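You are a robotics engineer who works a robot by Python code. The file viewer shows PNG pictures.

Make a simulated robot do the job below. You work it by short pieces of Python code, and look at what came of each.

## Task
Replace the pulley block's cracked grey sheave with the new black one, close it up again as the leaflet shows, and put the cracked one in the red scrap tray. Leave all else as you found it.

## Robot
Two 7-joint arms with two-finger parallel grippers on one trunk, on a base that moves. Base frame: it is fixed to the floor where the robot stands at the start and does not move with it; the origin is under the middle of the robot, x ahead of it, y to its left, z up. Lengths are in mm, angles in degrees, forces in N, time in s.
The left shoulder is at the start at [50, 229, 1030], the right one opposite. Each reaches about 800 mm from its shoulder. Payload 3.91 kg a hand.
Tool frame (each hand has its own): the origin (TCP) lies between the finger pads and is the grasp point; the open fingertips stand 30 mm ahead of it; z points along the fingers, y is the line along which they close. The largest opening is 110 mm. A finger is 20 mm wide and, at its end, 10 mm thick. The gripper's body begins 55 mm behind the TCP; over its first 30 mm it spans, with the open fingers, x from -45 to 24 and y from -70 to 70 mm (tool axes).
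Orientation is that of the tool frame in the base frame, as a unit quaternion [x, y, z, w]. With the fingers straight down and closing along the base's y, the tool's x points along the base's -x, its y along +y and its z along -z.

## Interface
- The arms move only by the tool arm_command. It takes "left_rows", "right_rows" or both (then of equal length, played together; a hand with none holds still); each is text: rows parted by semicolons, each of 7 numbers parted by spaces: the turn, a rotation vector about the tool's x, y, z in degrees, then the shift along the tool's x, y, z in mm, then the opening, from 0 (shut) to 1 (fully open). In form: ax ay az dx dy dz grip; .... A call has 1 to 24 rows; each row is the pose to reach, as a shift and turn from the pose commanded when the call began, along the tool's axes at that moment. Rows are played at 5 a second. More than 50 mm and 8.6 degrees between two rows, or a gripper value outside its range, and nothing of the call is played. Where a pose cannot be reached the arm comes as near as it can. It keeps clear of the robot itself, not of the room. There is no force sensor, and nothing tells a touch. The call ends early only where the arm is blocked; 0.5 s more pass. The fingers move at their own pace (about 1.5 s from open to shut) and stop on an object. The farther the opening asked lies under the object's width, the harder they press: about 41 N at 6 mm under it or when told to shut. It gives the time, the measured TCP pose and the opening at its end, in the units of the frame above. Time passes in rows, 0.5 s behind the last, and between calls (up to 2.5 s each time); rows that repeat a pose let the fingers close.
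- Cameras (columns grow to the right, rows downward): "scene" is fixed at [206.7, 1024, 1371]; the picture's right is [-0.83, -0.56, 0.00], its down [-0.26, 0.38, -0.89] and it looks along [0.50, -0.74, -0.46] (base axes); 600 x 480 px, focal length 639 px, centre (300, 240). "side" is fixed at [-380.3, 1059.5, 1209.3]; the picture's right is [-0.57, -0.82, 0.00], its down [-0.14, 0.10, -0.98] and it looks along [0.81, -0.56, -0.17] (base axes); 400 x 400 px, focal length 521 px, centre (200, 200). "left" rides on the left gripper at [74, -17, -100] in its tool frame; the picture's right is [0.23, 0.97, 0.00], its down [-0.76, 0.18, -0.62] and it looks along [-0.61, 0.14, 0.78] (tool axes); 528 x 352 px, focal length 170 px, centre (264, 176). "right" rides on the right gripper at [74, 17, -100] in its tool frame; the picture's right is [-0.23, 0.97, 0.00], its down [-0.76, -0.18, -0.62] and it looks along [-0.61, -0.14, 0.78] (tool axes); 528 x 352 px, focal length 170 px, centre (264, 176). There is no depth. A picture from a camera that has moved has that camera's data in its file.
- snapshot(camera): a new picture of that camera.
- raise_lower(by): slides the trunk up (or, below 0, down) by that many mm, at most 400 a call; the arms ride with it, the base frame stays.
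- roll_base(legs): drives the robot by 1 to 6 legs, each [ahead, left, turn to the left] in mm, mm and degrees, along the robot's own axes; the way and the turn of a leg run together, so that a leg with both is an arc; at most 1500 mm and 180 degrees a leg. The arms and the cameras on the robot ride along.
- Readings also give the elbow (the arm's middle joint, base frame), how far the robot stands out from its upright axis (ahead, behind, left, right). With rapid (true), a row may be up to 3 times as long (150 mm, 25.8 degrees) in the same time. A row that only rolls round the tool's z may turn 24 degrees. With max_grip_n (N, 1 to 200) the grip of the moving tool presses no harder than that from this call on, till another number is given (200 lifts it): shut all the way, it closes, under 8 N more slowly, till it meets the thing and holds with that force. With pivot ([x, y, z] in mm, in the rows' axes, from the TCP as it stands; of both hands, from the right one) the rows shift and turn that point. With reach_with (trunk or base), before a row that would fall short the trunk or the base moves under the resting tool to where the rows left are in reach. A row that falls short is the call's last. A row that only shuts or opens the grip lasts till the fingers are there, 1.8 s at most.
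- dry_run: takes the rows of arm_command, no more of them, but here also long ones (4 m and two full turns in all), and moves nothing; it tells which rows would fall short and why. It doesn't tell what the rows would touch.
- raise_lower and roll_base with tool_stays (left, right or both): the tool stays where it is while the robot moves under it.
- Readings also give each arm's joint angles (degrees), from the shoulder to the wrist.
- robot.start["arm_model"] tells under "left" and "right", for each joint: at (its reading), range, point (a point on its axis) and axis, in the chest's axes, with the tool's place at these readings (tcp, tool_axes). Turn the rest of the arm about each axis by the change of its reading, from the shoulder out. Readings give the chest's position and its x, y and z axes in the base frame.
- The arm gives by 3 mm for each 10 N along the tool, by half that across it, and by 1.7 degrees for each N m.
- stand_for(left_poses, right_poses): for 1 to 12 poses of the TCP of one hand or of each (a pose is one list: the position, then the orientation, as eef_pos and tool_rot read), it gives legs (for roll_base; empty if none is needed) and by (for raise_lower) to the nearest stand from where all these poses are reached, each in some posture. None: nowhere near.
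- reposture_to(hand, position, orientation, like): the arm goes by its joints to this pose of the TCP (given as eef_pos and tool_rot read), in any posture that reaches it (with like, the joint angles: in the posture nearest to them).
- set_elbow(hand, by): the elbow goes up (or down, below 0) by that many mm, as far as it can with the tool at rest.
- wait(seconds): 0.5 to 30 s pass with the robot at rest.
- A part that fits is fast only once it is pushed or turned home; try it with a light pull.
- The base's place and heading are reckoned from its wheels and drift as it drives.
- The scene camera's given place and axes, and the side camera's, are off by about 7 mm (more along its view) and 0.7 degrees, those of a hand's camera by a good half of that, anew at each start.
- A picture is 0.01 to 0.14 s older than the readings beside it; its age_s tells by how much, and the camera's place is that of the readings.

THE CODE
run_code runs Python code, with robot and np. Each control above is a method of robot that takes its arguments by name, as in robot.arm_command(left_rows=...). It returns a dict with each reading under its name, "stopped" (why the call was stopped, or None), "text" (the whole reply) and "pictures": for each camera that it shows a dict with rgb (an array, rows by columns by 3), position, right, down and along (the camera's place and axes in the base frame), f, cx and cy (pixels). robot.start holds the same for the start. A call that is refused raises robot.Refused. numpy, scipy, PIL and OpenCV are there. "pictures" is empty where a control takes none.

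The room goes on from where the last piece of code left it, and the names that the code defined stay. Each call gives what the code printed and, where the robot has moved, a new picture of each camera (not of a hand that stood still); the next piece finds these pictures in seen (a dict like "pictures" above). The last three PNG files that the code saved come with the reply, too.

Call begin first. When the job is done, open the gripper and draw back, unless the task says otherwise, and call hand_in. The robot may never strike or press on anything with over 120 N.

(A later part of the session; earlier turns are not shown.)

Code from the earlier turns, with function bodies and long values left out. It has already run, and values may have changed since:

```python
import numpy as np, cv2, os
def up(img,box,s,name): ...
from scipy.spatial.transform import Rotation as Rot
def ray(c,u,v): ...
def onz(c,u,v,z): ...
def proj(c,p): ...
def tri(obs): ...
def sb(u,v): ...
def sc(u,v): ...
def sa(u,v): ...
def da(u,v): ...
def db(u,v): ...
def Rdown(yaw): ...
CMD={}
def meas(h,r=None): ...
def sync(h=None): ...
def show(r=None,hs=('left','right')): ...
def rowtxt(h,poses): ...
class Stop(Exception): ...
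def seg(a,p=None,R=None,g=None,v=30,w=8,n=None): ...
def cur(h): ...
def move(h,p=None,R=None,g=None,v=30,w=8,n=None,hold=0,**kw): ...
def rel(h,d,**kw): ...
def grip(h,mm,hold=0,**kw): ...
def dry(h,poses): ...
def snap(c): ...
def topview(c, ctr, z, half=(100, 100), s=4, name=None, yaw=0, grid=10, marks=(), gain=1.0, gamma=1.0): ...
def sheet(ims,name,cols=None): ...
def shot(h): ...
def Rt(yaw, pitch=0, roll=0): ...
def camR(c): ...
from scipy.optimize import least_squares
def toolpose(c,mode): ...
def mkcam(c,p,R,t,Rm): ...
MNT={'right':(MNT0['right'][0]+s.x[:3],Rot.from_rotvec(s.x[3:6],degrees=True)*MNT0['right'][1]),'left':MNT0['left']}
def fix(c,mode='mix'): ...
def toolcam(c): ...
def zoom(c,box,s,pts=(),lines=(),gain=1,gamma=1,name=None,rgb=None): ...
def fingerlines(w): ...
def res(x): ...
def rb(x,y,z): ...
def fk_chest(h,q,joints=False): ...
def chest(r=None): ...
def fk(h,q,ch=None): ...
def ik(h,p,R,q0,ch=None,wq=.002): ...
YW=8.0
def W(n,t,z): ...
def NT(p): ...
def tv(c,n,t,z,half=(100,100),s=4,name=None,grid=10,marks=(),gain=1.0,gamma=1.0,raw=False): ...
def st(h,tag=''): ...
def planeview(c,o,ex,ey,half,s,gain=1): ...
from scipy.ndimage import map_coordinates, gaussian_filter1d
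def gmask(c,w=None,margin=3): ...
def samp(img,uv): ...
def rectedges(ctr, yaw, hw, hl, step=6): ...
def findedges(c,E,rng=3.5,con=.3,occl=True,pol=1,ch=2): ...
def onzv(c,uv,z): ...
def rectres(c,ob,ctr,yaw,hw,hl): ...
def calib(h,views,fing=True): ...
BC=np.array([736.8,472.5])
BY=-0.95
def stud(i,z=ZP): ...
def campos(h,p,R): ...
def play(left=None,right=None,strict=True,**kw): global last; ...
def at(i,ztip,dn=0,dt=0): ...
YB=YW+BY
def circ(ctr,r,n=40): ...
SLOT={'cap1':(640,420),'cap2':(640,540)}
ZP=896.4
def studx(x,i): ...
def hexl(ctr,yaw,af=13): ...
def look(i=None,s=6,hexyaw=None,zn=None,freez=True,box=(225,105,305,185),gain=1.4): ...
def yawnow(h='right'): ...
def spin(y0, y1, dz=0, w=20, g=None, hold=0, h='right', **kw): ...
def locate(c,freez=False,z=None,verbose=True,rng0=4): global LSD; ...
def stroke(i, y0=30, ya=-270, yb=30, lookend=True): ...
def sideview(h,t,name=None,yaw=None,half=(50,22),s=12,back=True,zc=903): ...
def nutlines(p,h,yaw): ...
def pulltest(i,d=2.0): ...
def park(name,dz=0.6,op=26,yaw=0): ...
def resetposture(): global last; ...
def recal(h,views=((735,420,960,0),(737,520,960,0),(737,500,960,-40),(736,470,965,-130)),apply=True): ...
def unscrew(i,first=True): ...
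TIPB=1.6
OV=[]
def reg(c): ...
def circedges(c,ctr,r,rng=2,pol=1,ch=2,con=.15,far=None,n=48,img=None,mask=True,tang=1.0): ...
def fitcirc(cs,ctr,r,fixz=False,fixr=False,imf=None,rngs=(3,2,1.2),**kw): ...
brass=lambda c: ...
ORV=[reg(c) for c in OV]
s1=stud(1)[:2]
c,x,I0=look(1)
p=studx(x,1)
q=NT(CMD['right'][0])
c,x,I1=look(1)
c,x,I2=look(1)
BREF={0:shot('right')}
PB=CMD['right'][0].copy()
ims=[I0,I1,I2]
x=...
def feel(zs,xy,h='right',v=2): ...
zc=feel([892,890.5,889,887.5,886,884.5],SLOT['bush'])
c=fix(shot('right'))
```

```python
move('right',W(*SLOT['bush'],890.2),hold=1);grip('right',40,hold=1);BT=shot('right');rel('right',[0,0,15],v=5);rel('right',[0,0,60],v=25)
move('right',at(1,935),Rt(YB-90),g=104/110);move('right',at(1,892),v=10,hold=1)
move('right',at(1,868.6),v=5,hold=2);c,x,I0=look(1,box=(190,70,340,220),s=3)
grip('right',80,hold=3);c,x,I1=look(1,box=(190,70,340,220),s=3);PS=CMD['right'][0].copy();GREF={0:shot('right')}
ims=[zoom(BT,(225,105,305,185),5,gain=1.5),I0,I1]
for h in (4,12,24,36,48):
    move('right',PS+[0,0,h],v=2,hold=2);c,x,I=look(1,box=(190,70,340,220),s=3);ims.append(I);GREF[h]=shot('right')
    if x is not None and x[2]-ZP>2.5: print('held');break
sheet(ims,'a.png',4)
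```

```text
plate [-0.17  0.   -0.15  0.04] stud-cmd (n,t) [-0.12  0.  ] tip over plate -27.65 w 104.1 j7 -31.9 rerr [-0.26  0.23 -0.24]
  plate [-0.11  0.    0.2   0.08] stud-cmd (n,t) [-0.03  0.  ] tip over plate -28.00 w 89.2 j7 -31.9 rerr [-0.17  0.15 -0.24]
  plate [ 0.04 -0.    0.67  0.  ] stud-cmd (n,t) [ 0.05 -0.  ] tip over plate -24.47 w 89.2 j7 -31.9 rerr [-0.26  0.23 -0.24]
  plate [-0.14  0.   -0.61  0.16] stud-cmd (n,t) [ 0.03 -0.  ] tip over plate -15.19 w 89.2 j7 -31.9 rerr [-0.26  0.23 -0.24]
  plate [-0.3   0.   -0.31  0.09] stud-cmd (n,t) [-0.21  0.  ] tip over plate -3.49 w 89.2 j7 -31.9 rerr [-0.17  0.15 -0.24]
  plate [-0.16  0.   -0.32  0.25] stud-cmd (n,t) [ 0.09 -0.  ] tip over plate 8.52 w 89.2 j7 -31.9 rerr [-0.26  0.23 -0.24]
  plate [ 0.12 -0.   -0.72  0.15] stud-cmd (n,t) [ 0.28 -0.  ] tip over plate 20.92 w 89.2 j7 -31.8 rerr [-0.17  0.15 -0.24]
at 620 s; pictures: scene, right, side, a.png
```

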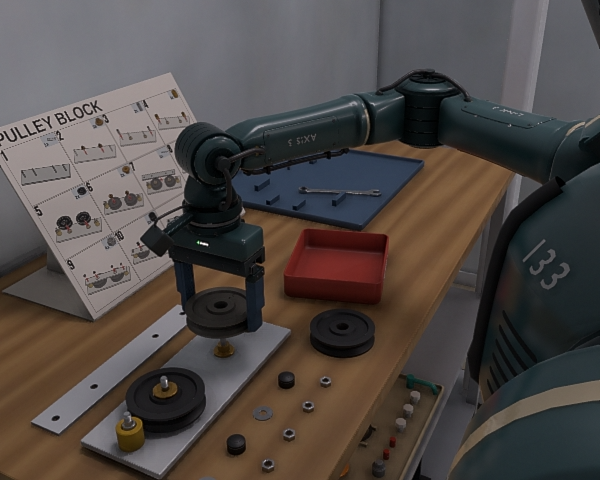

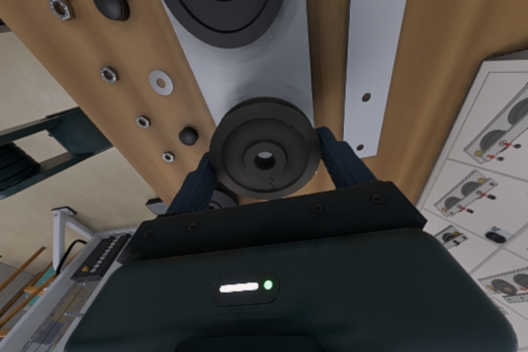

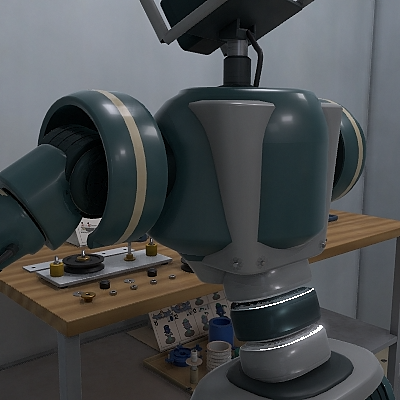

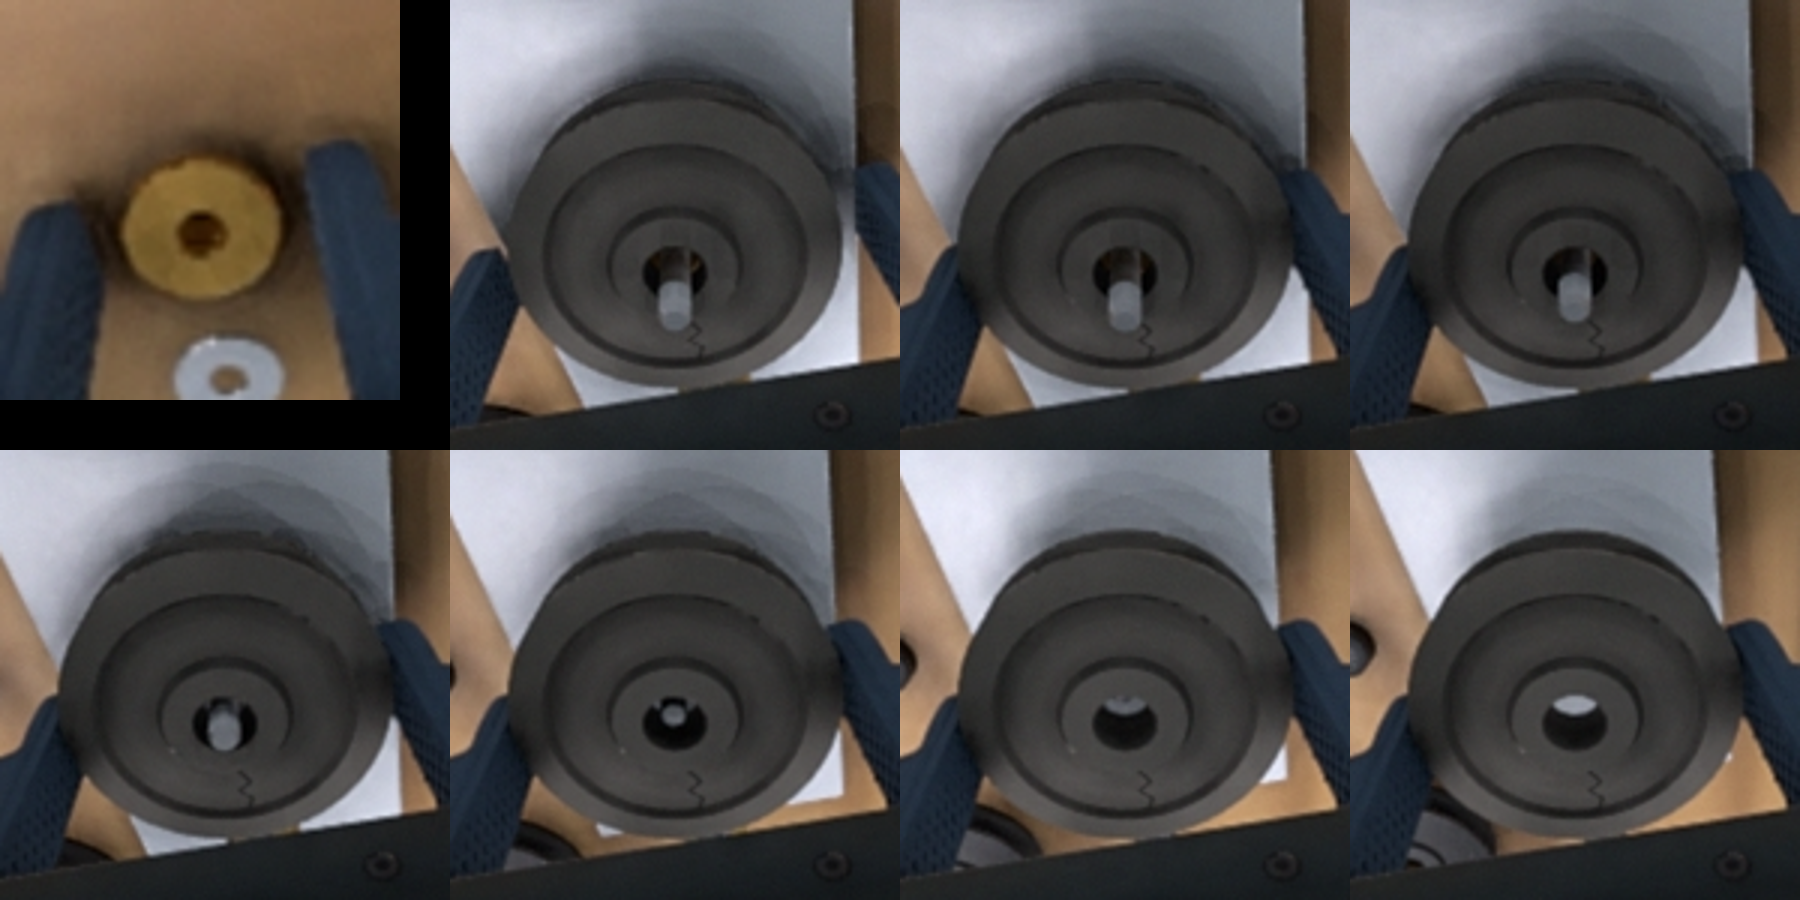

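```python
SLOT['old']=(850,255)
rel('right',[0,0,25],v=12)
pl=seg(cur('right'),W(*SLOT['old'],972),n=1);pl+=seg(pl[-1],W(*SLOT['old'],880),n=1)
r=dry('right',pl)
if 'every row' in r['text']:
    move('right',W(*SLOT['old'],972),v=20);move('right',W(*SLOT['old'],925),v=15,hold=1)
```

```text
every row is in reach
at 624 s; pictures: scene, right, side
```

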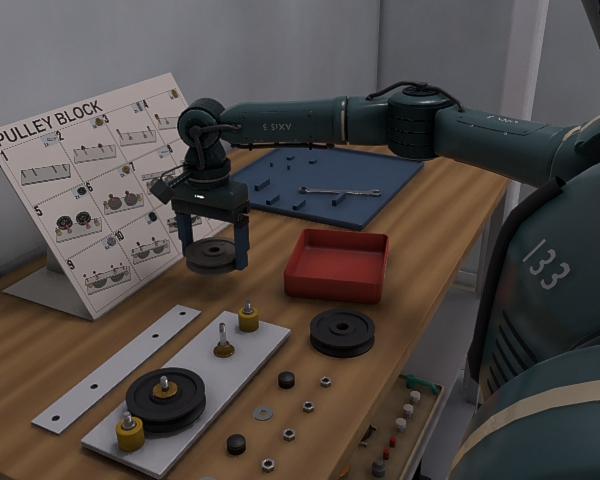

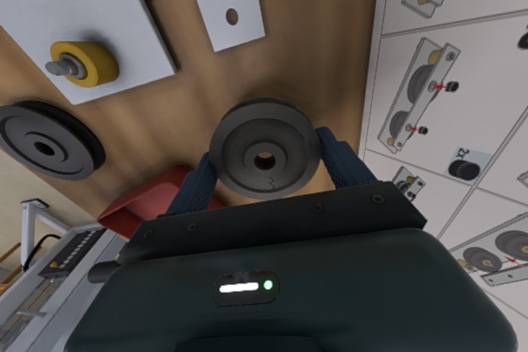

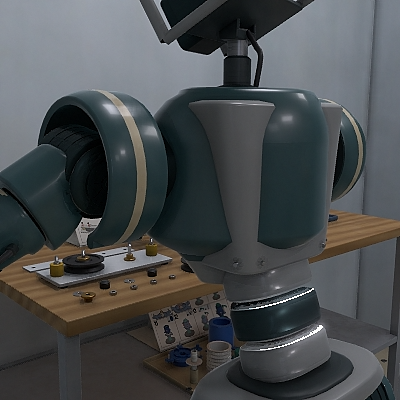

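```python
move('right',W(*SLOT['old'],886),v=10);print(feel([883,881.5,880.5],SLOT['old']))
move('right',W(*SLOT['old'],881.2),hold=1);grip('right',106,hold=1);rel('right',[0,0,25],v=8);rel('right',[0,0,70],v=25)
move('right',W(615,300,975),Rt(YB));move('right',W(615,300,915),v=15,hold=2);c=fix(shot('right'))
x,o=fitcirc([c],[615,300,868.9],45,fixz=True,pol=-1,ch=0,far=1,rngs=(4,2,1.2));print(x,[len(k) for k in o])
xb_,o=fitcirc([c],[x[0],x[1],868.9],8.3,fixz=True,pol=-1,ch=2,rngs=(2,1.2));print(xb_,[len(k) for k in o])
zoom(c,(190,70,340,220),6,gain=2,lines=[circ(x[:3],x[3]),circ(x[:3],8.3)],name='a.png')
```

```text
cmd [850. 255. 883.] meas [850.96 255.66 883.2 ] fkc [ 612.17 -305.13 -255.62] rerr [-0.26  0.23 -0.24] w 89.2 j7 -71.0 ch 1138.0
 cmd [850.  255.  881.5] meas [849.87 255.1  881.6 ] fkc [ 612.18 -305.58 -256.6 ] rerr [-0.26  0.23 -0.24] w 89.2 j7 -71.1 ch 1138.0
 cmd [850.  255.  880.5] meas [849.34 254.88 879.8 ] fkc [ 612.28 -305.22 -258.57] rerr [-0.26  0.23 -0.24] w 89.2 j7 -71.1 ch 1138.0
None
[614.83 300.37 868.9   44.55] [35]
[615.1  300.26 868.9    8.68] [48]
at 636 s; pictures: scene, right, side, a.png
```

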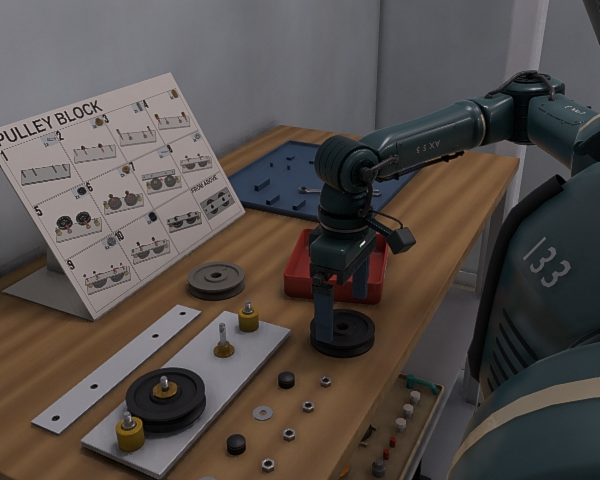

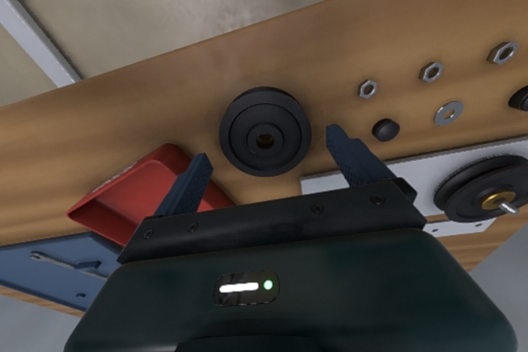

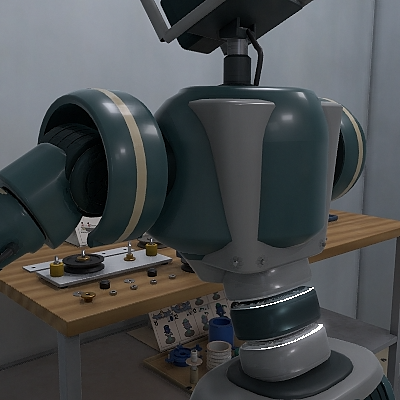

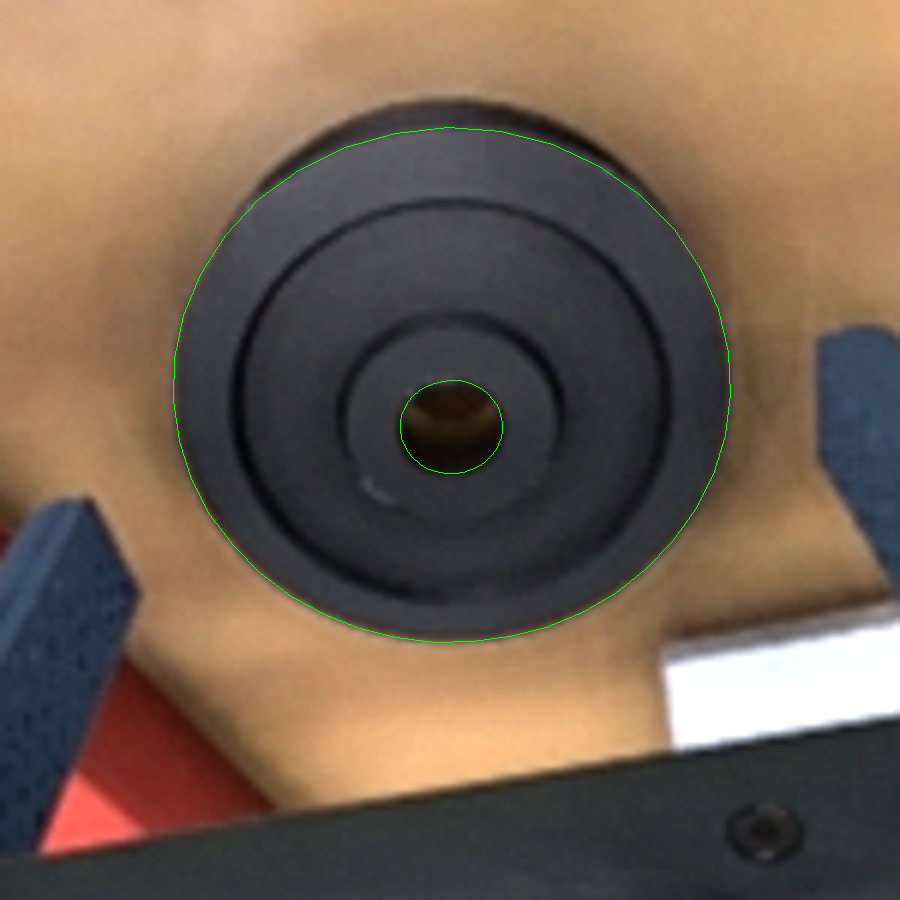

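```python
move('right',W(615,300.3,881.6),v=8,hold=2);grip('right',80,hold=3);st('right')
rel('right',[0,0,15],v=5);rel('right',[0,0,70],v=20)
move('right',PS+[0,0,65],Rt(YB-90),v=20);move('right',PS+[0,0,48],v=5,hold=2);cN=shot('right')
def inhand(c,r,ztool,**kw):
    # circle centre in tool coordinates (x,y) on the plane z=ztool
    cc=mkcam(c,W(0,0,0),Rt(YW),*MNT[c['hand']])
    x,o=fitcirc([cc],[0,0,-ztool],r,fixz=True,**kw)
    return None if x is None else np.r_[-x[0],x[1],x[3],len(o[0])]
for k in (GREF[0],GREF[48],cN):
    print(inhand(k,8.6,12.4,pol=-1,rngs=(2,1.2),far=1),inhand(k,45,12.4,pol=-1,ch=0,rngs=(2,1.2),far=1))
look(1)
sheet([zoom(k,(190,20,340,220),4,gain=1.6) for k in (GREF[48],cN)],'a.png')
```

```text
cmd [615.  300.3 881.6] meas [613.34 300.87 881.2 ] fkc [ 377.59 -257.93 -258.25] rerr [ 0.01 -0.11 -0.17] w 89.3 j7 -120.5 ch 1140.9
[-1.13 -0.16  8.82 15.  ] [-0.74 -0.04 44.99  8.  ]
[-0.74 -0.09  8.91 26.  ] None
[ 0.77  0.2   8.98 26.  ] [ 0.48  0.06 44.16 10.  ]
  plate [ 0.13 -0.77 -0.14  0.11] stud-cmd (n,t) [ 0.24 -0.78] tip over plate 20.34 w 89.3 j7 -31.9 rerr [-0.    0.    0.01]
at 645 s; pictures: scene, right, side, a.png
```

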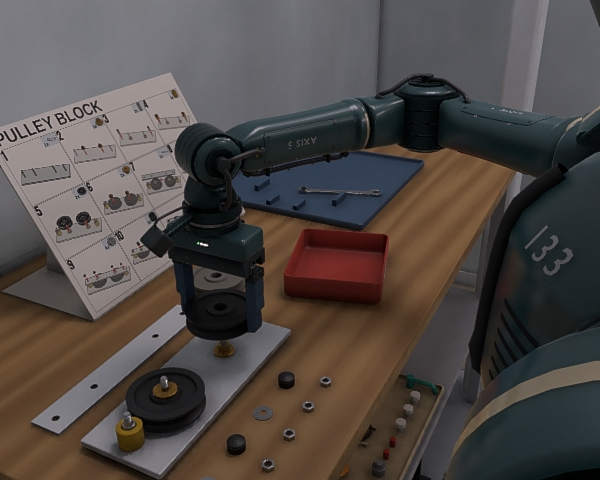

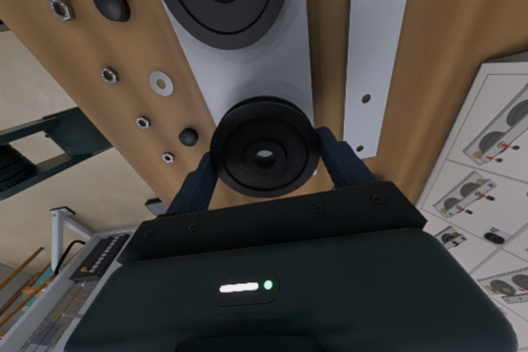

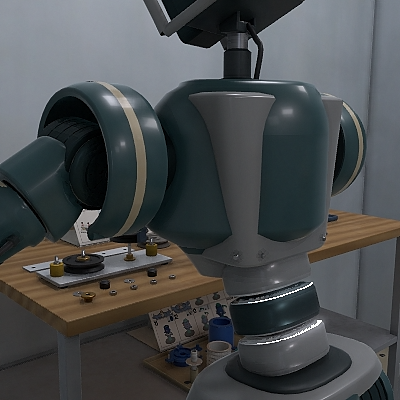

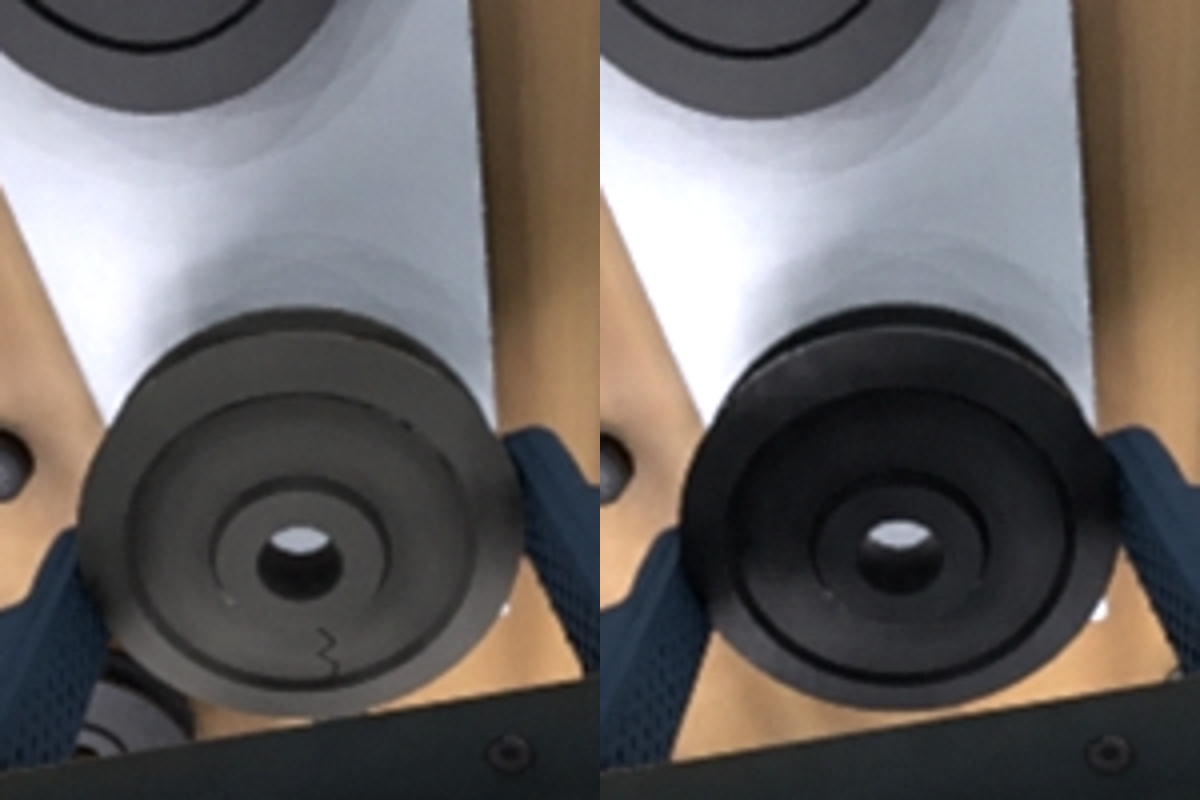

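```python
move('right',PS+W(0,-1.0,22),v=4,hold=2);cN=shot('right');c,x,_=look(1)
print(inhand(cN,8.6,13.4,pol=-1,rngs=(2,1.2),far=1),inhand(cN,3.6,13.4,pol=1,rngs=(2,1.2),far=1,mask=False))
print(inhand(GREF[24],8.6,12.4,pol=-1,rngs=(2,1.2),far=1),inhand(GREF[24],3.6,15.4,pol=1,rngs=(2,1.2),far=1,mask=False))
sheet([zoom(k,(240,135,290,185),12,gain=2.5) for k in (GREF[24],cN)],'a.png')
```

```text
plate [ 0.38 -0.01 -0.14  0.15] stud-cmd (n,t) [0.53 0.99] tip over plate -5.66 w 89.3 j7 -32.1 rerr [-0.    0.    0.01]
[-0.09  0.03  8.89 26.  ] [ 0.7   0.23  3.32 25.  ]
[-0.81 -0.12  8.84 26.  ] [ 0.04 -0.22  3.1  25.  ]
at 647 s; pictures: scene, right, side, a.png
```

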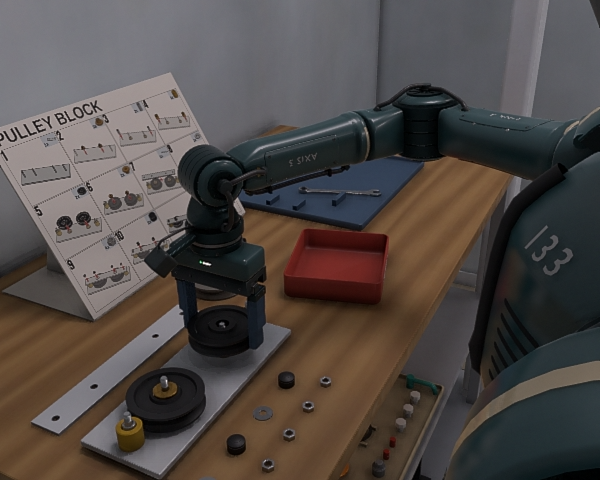

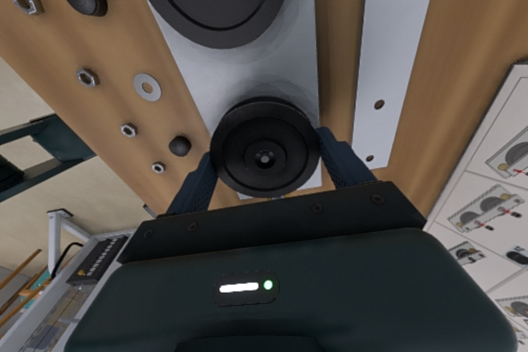

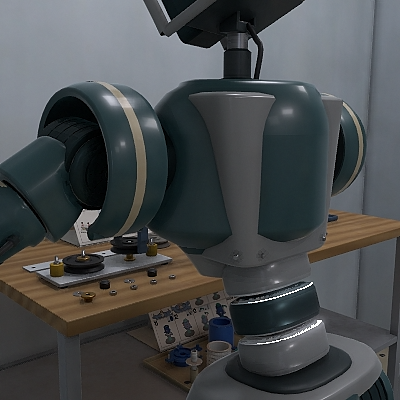

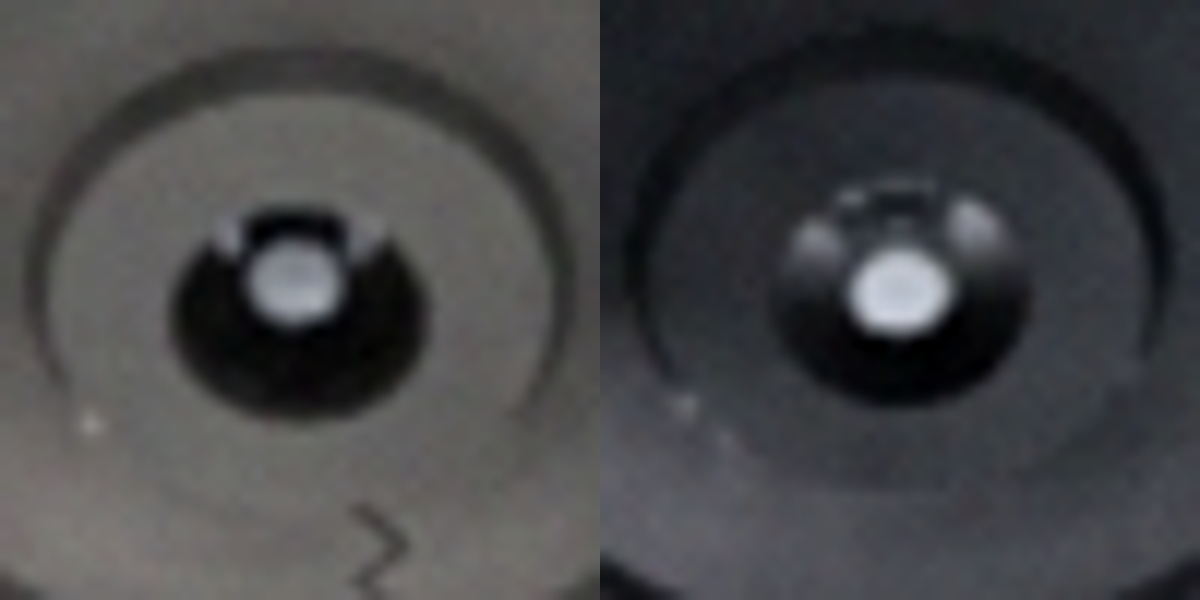

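```python
off=W(0.1,-0.6,0)
for h in (13,8,5,2.5,1,-0.5,-1.5):
    move('right',PS+off+[0,0,h],v=1.5,hold=2);c,x,_=look(1);st('right',str(h))
    if x[2]-ZP<-1.8: print('held up');break
sheet([zoom(k,(190,70,340,220),4,gain=2) for k in (GREF[0],c)],'a.png')
```

```text
plate [-0.1   0.   -0.22  0.19] stud-cmd (n,t) [0.  0.6] tip over plate -14.58 w 89.3 j7 -32.2 rerr [-0.    0.    0.01]
13 cmd [735.91 411.91 911.6 ] meas [735.7  412.02 911.4 ] fkc [ 499.77 -148.04 -236.65] rerr [-0.    0.    0.01] w 89.3 j7 -32.2 ch 1148.9
  plate [ 0.01 -0.   -0.21  0.05] stud-cmd (n,t) [-0.04  0.6 ] tip over plate -19.59 w 89.3 j7 -32.3 rerr [-0.    0.    0.01]
8 cmd [735.91 411.91 906.6 ] meas [735.01 412.12 906.2 ] fkc [ 499.04 -147.6  -241.71] rerr [-0.    0.    0.01] w 89.3 j7 -32.3 ch 1148.9
  plate [-0.08  0.   -0.59  0.12] stud-cmd (n,t) [-0.06  0.6 ] tip over plate -22.21 w 89.3 j7 -32.3 rerr [-0.    0.    0.01]
5 cmd [735.91 411.91 903.6 ] meas [736.89 412.56 903.3 ] fkc [ 499.31 -147.97 -244.65] rerr [-0.    0.    0.01] w 89.3 j7 -32.3 ch 1148.9
  plate [ 0.36 -0.01 -0.37  0.08] stud-cmd (n,t) [0.34 0.59] tip over plate -24.93 w 89.3 j7 -32.2 rerr [-0.    0.    0.01]
2.5 cmd [735.91 411.91 901.1 ] meas [735.43 413.67 901.2 ] fkc [ 498.98 -147.24 -246.76] rerr [-0.    0.    0.01] w 89.3 j7 -32.2 ch 1148.9
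  plate [ 0.17 -0.   -0.43  0.19] stud-cmd (n,t) [0.27 0.59] tip over plate -26.37 w 89.3 j7 -32.2 rerr [-0.    0.    0.01]
1 cmd [735.91 411.91 899.6 ] meas [735.81 412.1  899.5 ] fkc [ 499.22 -146.7  -248.13] rerr [-0.    0.    0.01] w 89.3 j7 -32.2 ch 1149.0
  plate [ 0.17 -0.   -1.9   0.19] stud-cmd (n,t) [0.27 0.59] tip over plate -26.40 w 89.3 j7 -32.2 rerr [-0.    0.    0.01]
-0.5 cmd [735.91 411.91 898.1 ] meas [735.83 412.2  899.4 ] fkc [ 499.22 -146.7  -248.13] rerr [-0.    0.    0.01] w 89.3 j7 -32.2 ch 1149.0
held up
at 653 s; pictures: scene, right, side, a.png
```

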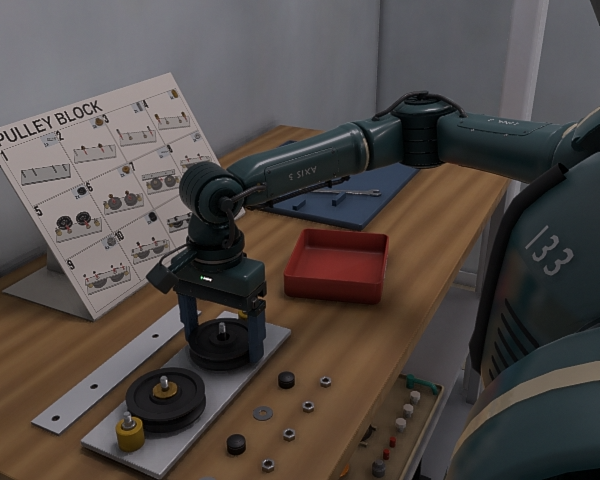

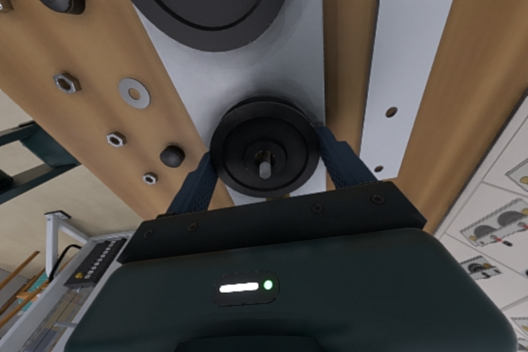

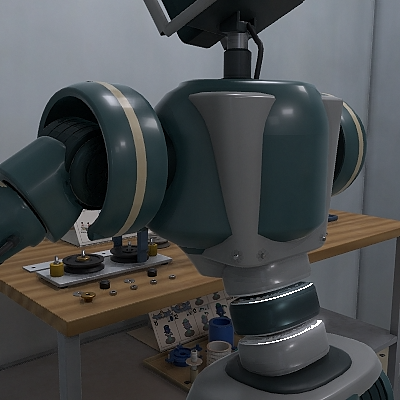

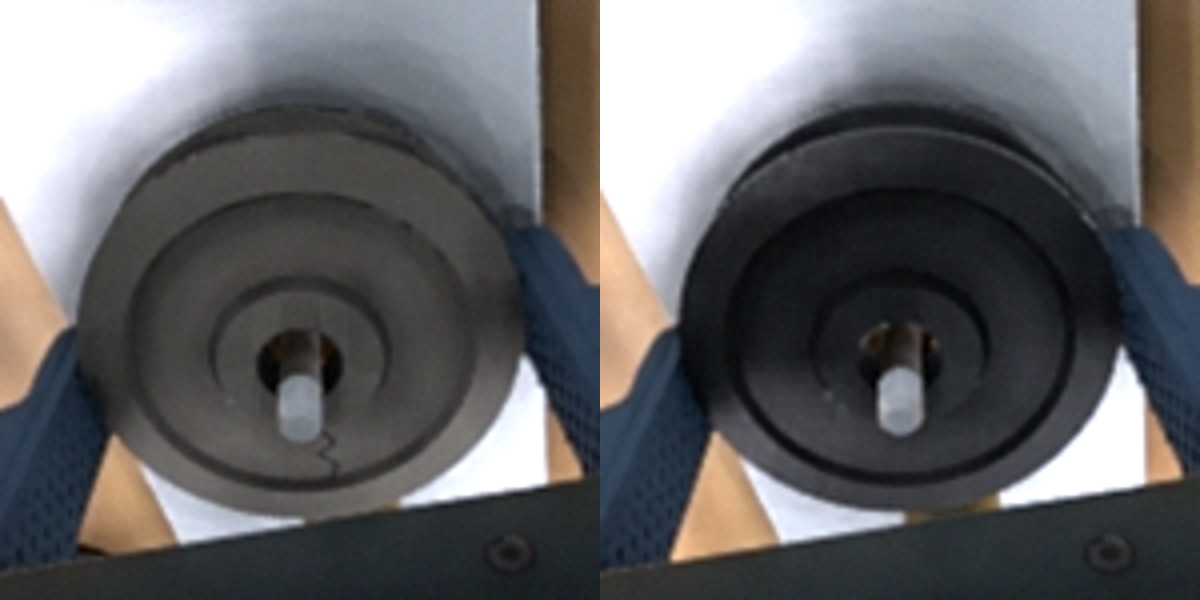

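```python
move('right',PS+off+[0,0,0.6],hold=1);grip('right',104,hold=1);rel('right',[0,0,25],v=8);rel('right',[0,0,35],v=20)
OV2=[]
for n,t,z,yw,pit in ((790,420,958,0,0),(736,470,955,0,0),(755,470,968,0,35)):
    move('right',W(n,t,z),Rt(YB+yw,pit),hold=2);c=fix(shot('right'));locate(c,True);OV2.append(reg(c))
for i in (1,2):
    x,o=fitcirc(OV2,np.r_[stud(i)[:2],886],45,pol=-1,far=1);print('rim',i,x-np.r_[stud(i)[:2],0,0],[len(k) for k in o])
move('right',W(*SLOT['bush'],965),Rt(YB),g=40/110);move('right',W(*SLOT['bush'],905),v=15);move('right',W(*SLOT['bush'],890.2),v=4,hold=2);cB=shot('right')
for k in (BREF[0],BREF[36],BT,cB): print(inhand(k,14,27.8,imf=lambda c:c['rgb'][...,1].astype(float)-c['rgb'][...,2]+20,rngs=(2,1.2),far=1),inhand(k,4.5,27.8,pol=-1,ch=0,rngs=(2,1.2),mask=False))
sheet([zoom(k,(235,120,295,180),8,gain=1.6) for k in (BREF[36],BT,cB)],'a.png')
```

```text
plate d(n,t,z,yaw) [ 0.13  0.13 -0.63  0.17] sd [0.06 0.05 0.07 0.03] 0 98
plate d(n,t,z,yaw) [ 0.4   0.75 -0.28 -0.04] sd [0.05 0.05 0.07 0.04] 0 103
plate d(n,t,z,yaw) [ 1.14 -0.03  0.07  0.06] sd [0.13 0.1  0.1  0.05] 0 52
rim 1 [ -0.01  -0.5  886.88  44.6 ] [44, 20, 24]
rim 2 [  0.1    0.03 886.66  44.63] [16, 21, 24]
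[-2.32 -0.14 12.61  6.  ] [-1.07  0.23  4.94 28.  ]
[ 0.17  0.3  14.07 11.  ] [-0.84  0.26  4.32 48.  ]
[-0.12  0.22 14.07 27.  ] [-0.8   0.41  4.43 48.  ]
[-0.25  0.03 14.08 27.  ] [-0.92 -0.31  4.26 48.  ]
at 667 s; pictures: scene, right, side, a.png
```

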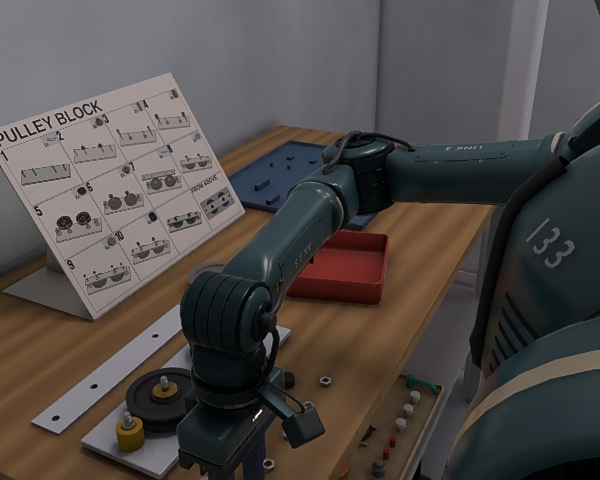

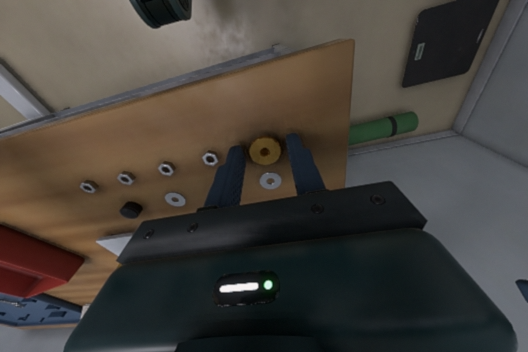

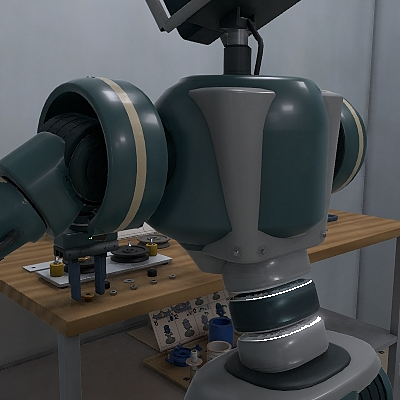

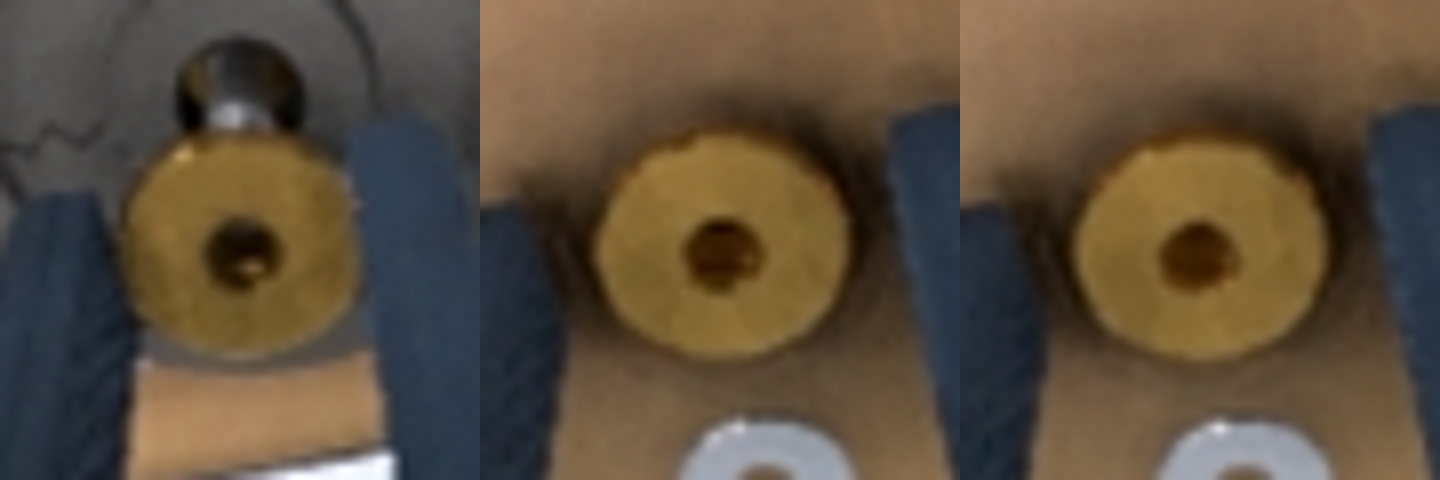

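```python
grip('right',20,hold=3);st('right');rel('right',[0,0,12],v=4);rel('right',[0,0,65],v=20,hold=1);cB=shot('right')
print(inhand(cB,4.5,27.8,pol=-1,ch=0,rngs=(2,1.2),mask=False))
move('right',PB+[0,0,50],v=20);move('right',PB+[0,0,34],v=4,hold=2)
def servo(i,target,tol=0.25,n=3,gain=0.8):
    # move in the plane until (stud - hand) equals target
    for k in range(n+1):
        c,x,I=look(i);e=(studx(x,i)-NT(CMD['right'][0]))[:2]-np.array(target)
        if np.abs(e).max()<tol or k==n: return c,x,I
        rel('right',W(*(gain*e),0),hold=2)
c,x,I=servo(1,(0.35,-0.15))
sheet([zoom(k,(235,110,295,180),8,gain=1.8) for k in (BREF[36],c)],'a.png')
```

```text
cmd [595.  605.  890.2] meas [595.32 605.94 888.6 ] fkc [ 360.15   47.26 -263.33] rerr [-0.12  0.11 -0.17] w 26.7 j7 -85.7 ch 1153.0
[-1.6   0.22  4.64 39.  ]
  plate [ 0.76 -0.68 -0.6  -0.01] stud-cmd (n,t) [ 0.96 -0.87] tip over plate 26.13 w 26.7 j7 -121.7 rerr [-0.11 -0.01 -0.05]
  plate [-0.36 -0.67 -0.61  0.05] stud-cmd (n,t) [-0.57 -0.28] tip over plate 26.14 w 26.7 j7 -121.9 rerr [-0.11 -0.01 -0.28]
  plate [ 0.19 -0.17 -0.32  0.02] stud-cmd (n,t) [0.68 0.33] tip over plate 25.85 w 26.7 j7 -121.8 rerr [-0.11 -0.01 -0.28]
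  plate [-0.75 -0.25 -0.19 -0.02] stud-cmd (n,t) [-0.57 -0.14] tip over plate 25.71 w 26.7 j7 -121.9 rerr [-0.12  0.11 -0.28]
at 676 s; pictures: scene, right, side, a.png
```

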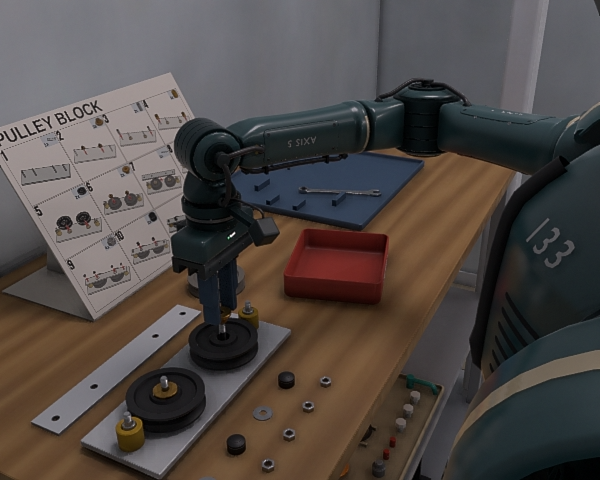

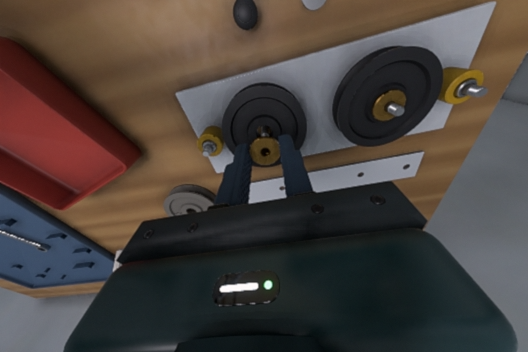

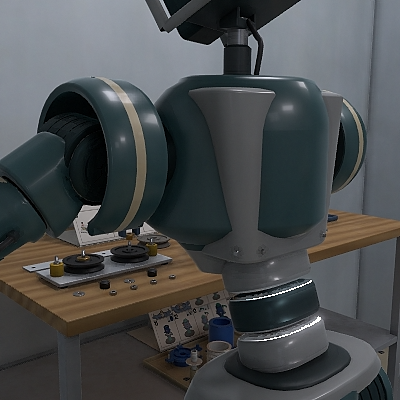

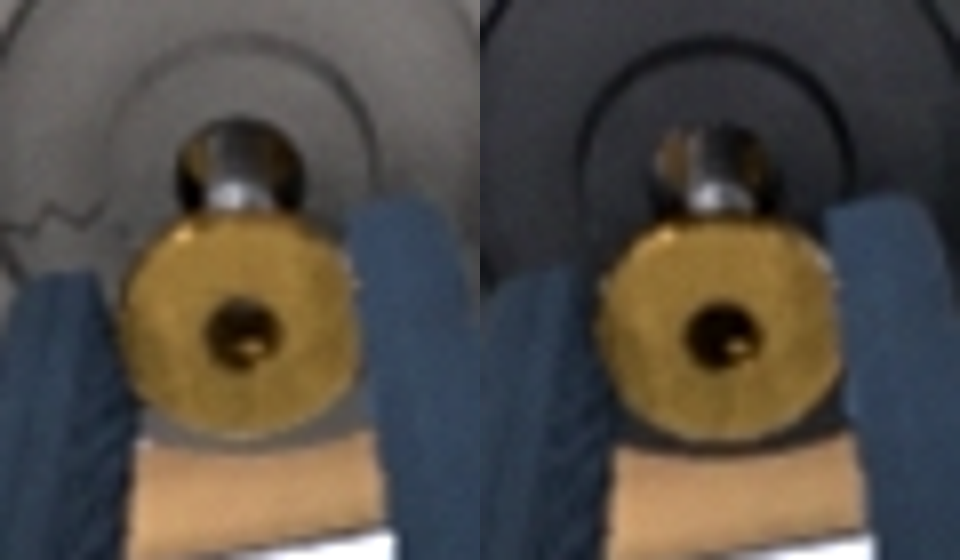

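```python
def descend(i,xy,zs,lim=-1.8,v=1.5,**kw):
    ims=[]
    for z in zs:
        move('right',W(*xy,z),v=v,hold=2);print('z %.1f'%z,end='');c,x,I=look(i,**kw);ims.append(I)
        if x[2]-ZP<lim: print('held up at',z-(x[2]-ZP));return ims,False
    return ims,True
xy=stud(1)[:2]+[-0.75,-0.3]
ims,ok=descend(1,xy,PB[2]+np.array([32,29.5,28,24,16,11,8,4,1,-0.5,-1.5]),gain=1.8)
sheet(ims,'a.png',4)
```

```text
z 949.9  plate [-0.36 -0.21 -0.06  0.12] stud-cmd (n,t) [0.51 0.09] tip over plate 23.59 w 26.7 j7 -121.8 rerr [-0.11 -0.01 -0.28]
z 947.4  plate [-0.33 -0.1   0.07  0.04] stud-cmd (n,t) [0.46 0.2 ] tip over plate 20.95 w 26.7 j7 -121.8 rerr [-0.11 -0.01 -0.28]
z 945.9  plate [-0.41  0.1  -0.16  0.02] stud-cmd (n,t) [0.36 0.4 ] tip over plate 19.68 w 26.7 j7 -121.9 rerr [-0.11 -0.01 -0.28]
z 941.9  plate [-0.16  0.28 -0.49 -0.04] stud-cmd (n,t) [0.55 0.58] tip over plate 16.02 w 26.7 j7 -121.9 rerr [-0.11 -0.01 -0.28]
z 933.9  plate [-0.23  0.06  0.13 -0.03] stud-cmd (n,t) [0.49 0.36] tip over plate 7.40 w 26.7 j7 -121.9 rerr [-0.11 -0.01 -0.28]
z 928.9  plate [-0.36 -0.13 -0.24 -0.01] stud-cmd (n,t) [0.38 0.17] tip over plate 2.77 w 26.7 j7 -122.0 rerr [-0.11 -0.01 -0.28]
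z 925.9  plate [-0.37 -0.17 -0.27  0.02] stud-cmd (n,t) [0.4  0.13] tip over plate -0.20 w 26.7 j7 -122.0 rerr [-0.11 -0.01 -0.28]
z 921.9  plate [-0.31 -0.18 -0.18  0.03] stud-cmd (n,t) [0.47 0.12] tip over plate -4.29 w 26.7 j7 -122.0 rerr [-0.12  0.11 -0.28]
z 918.9  plate [-0.13 -0.24  0.18  0.01] stud-cmd (n,t) [0.63 0.06] tip over plate -7.65 w 26.7 j7 -122.1 rerr [-0.12  0.11 -0.28]
z 917.4  plate [-0.3  -0.17 -0.66  0.04] stud-cmd (n,t) [0.5  0.13] tip over plate -8.31 w 26.7 j7 -122.1 rerr [-0.11 -0.01 -0.28]
z 916.4  plate [-0.3  -0.16 -1.67  0.04] stud-cmd (n,t) [0.5  0.14] tip over plate -8.30 w 26.7 j7 -122.1 rerr [-0.11 -0.01 -0.28]
at 687 s; pictures: scene, right, side, a.png
```

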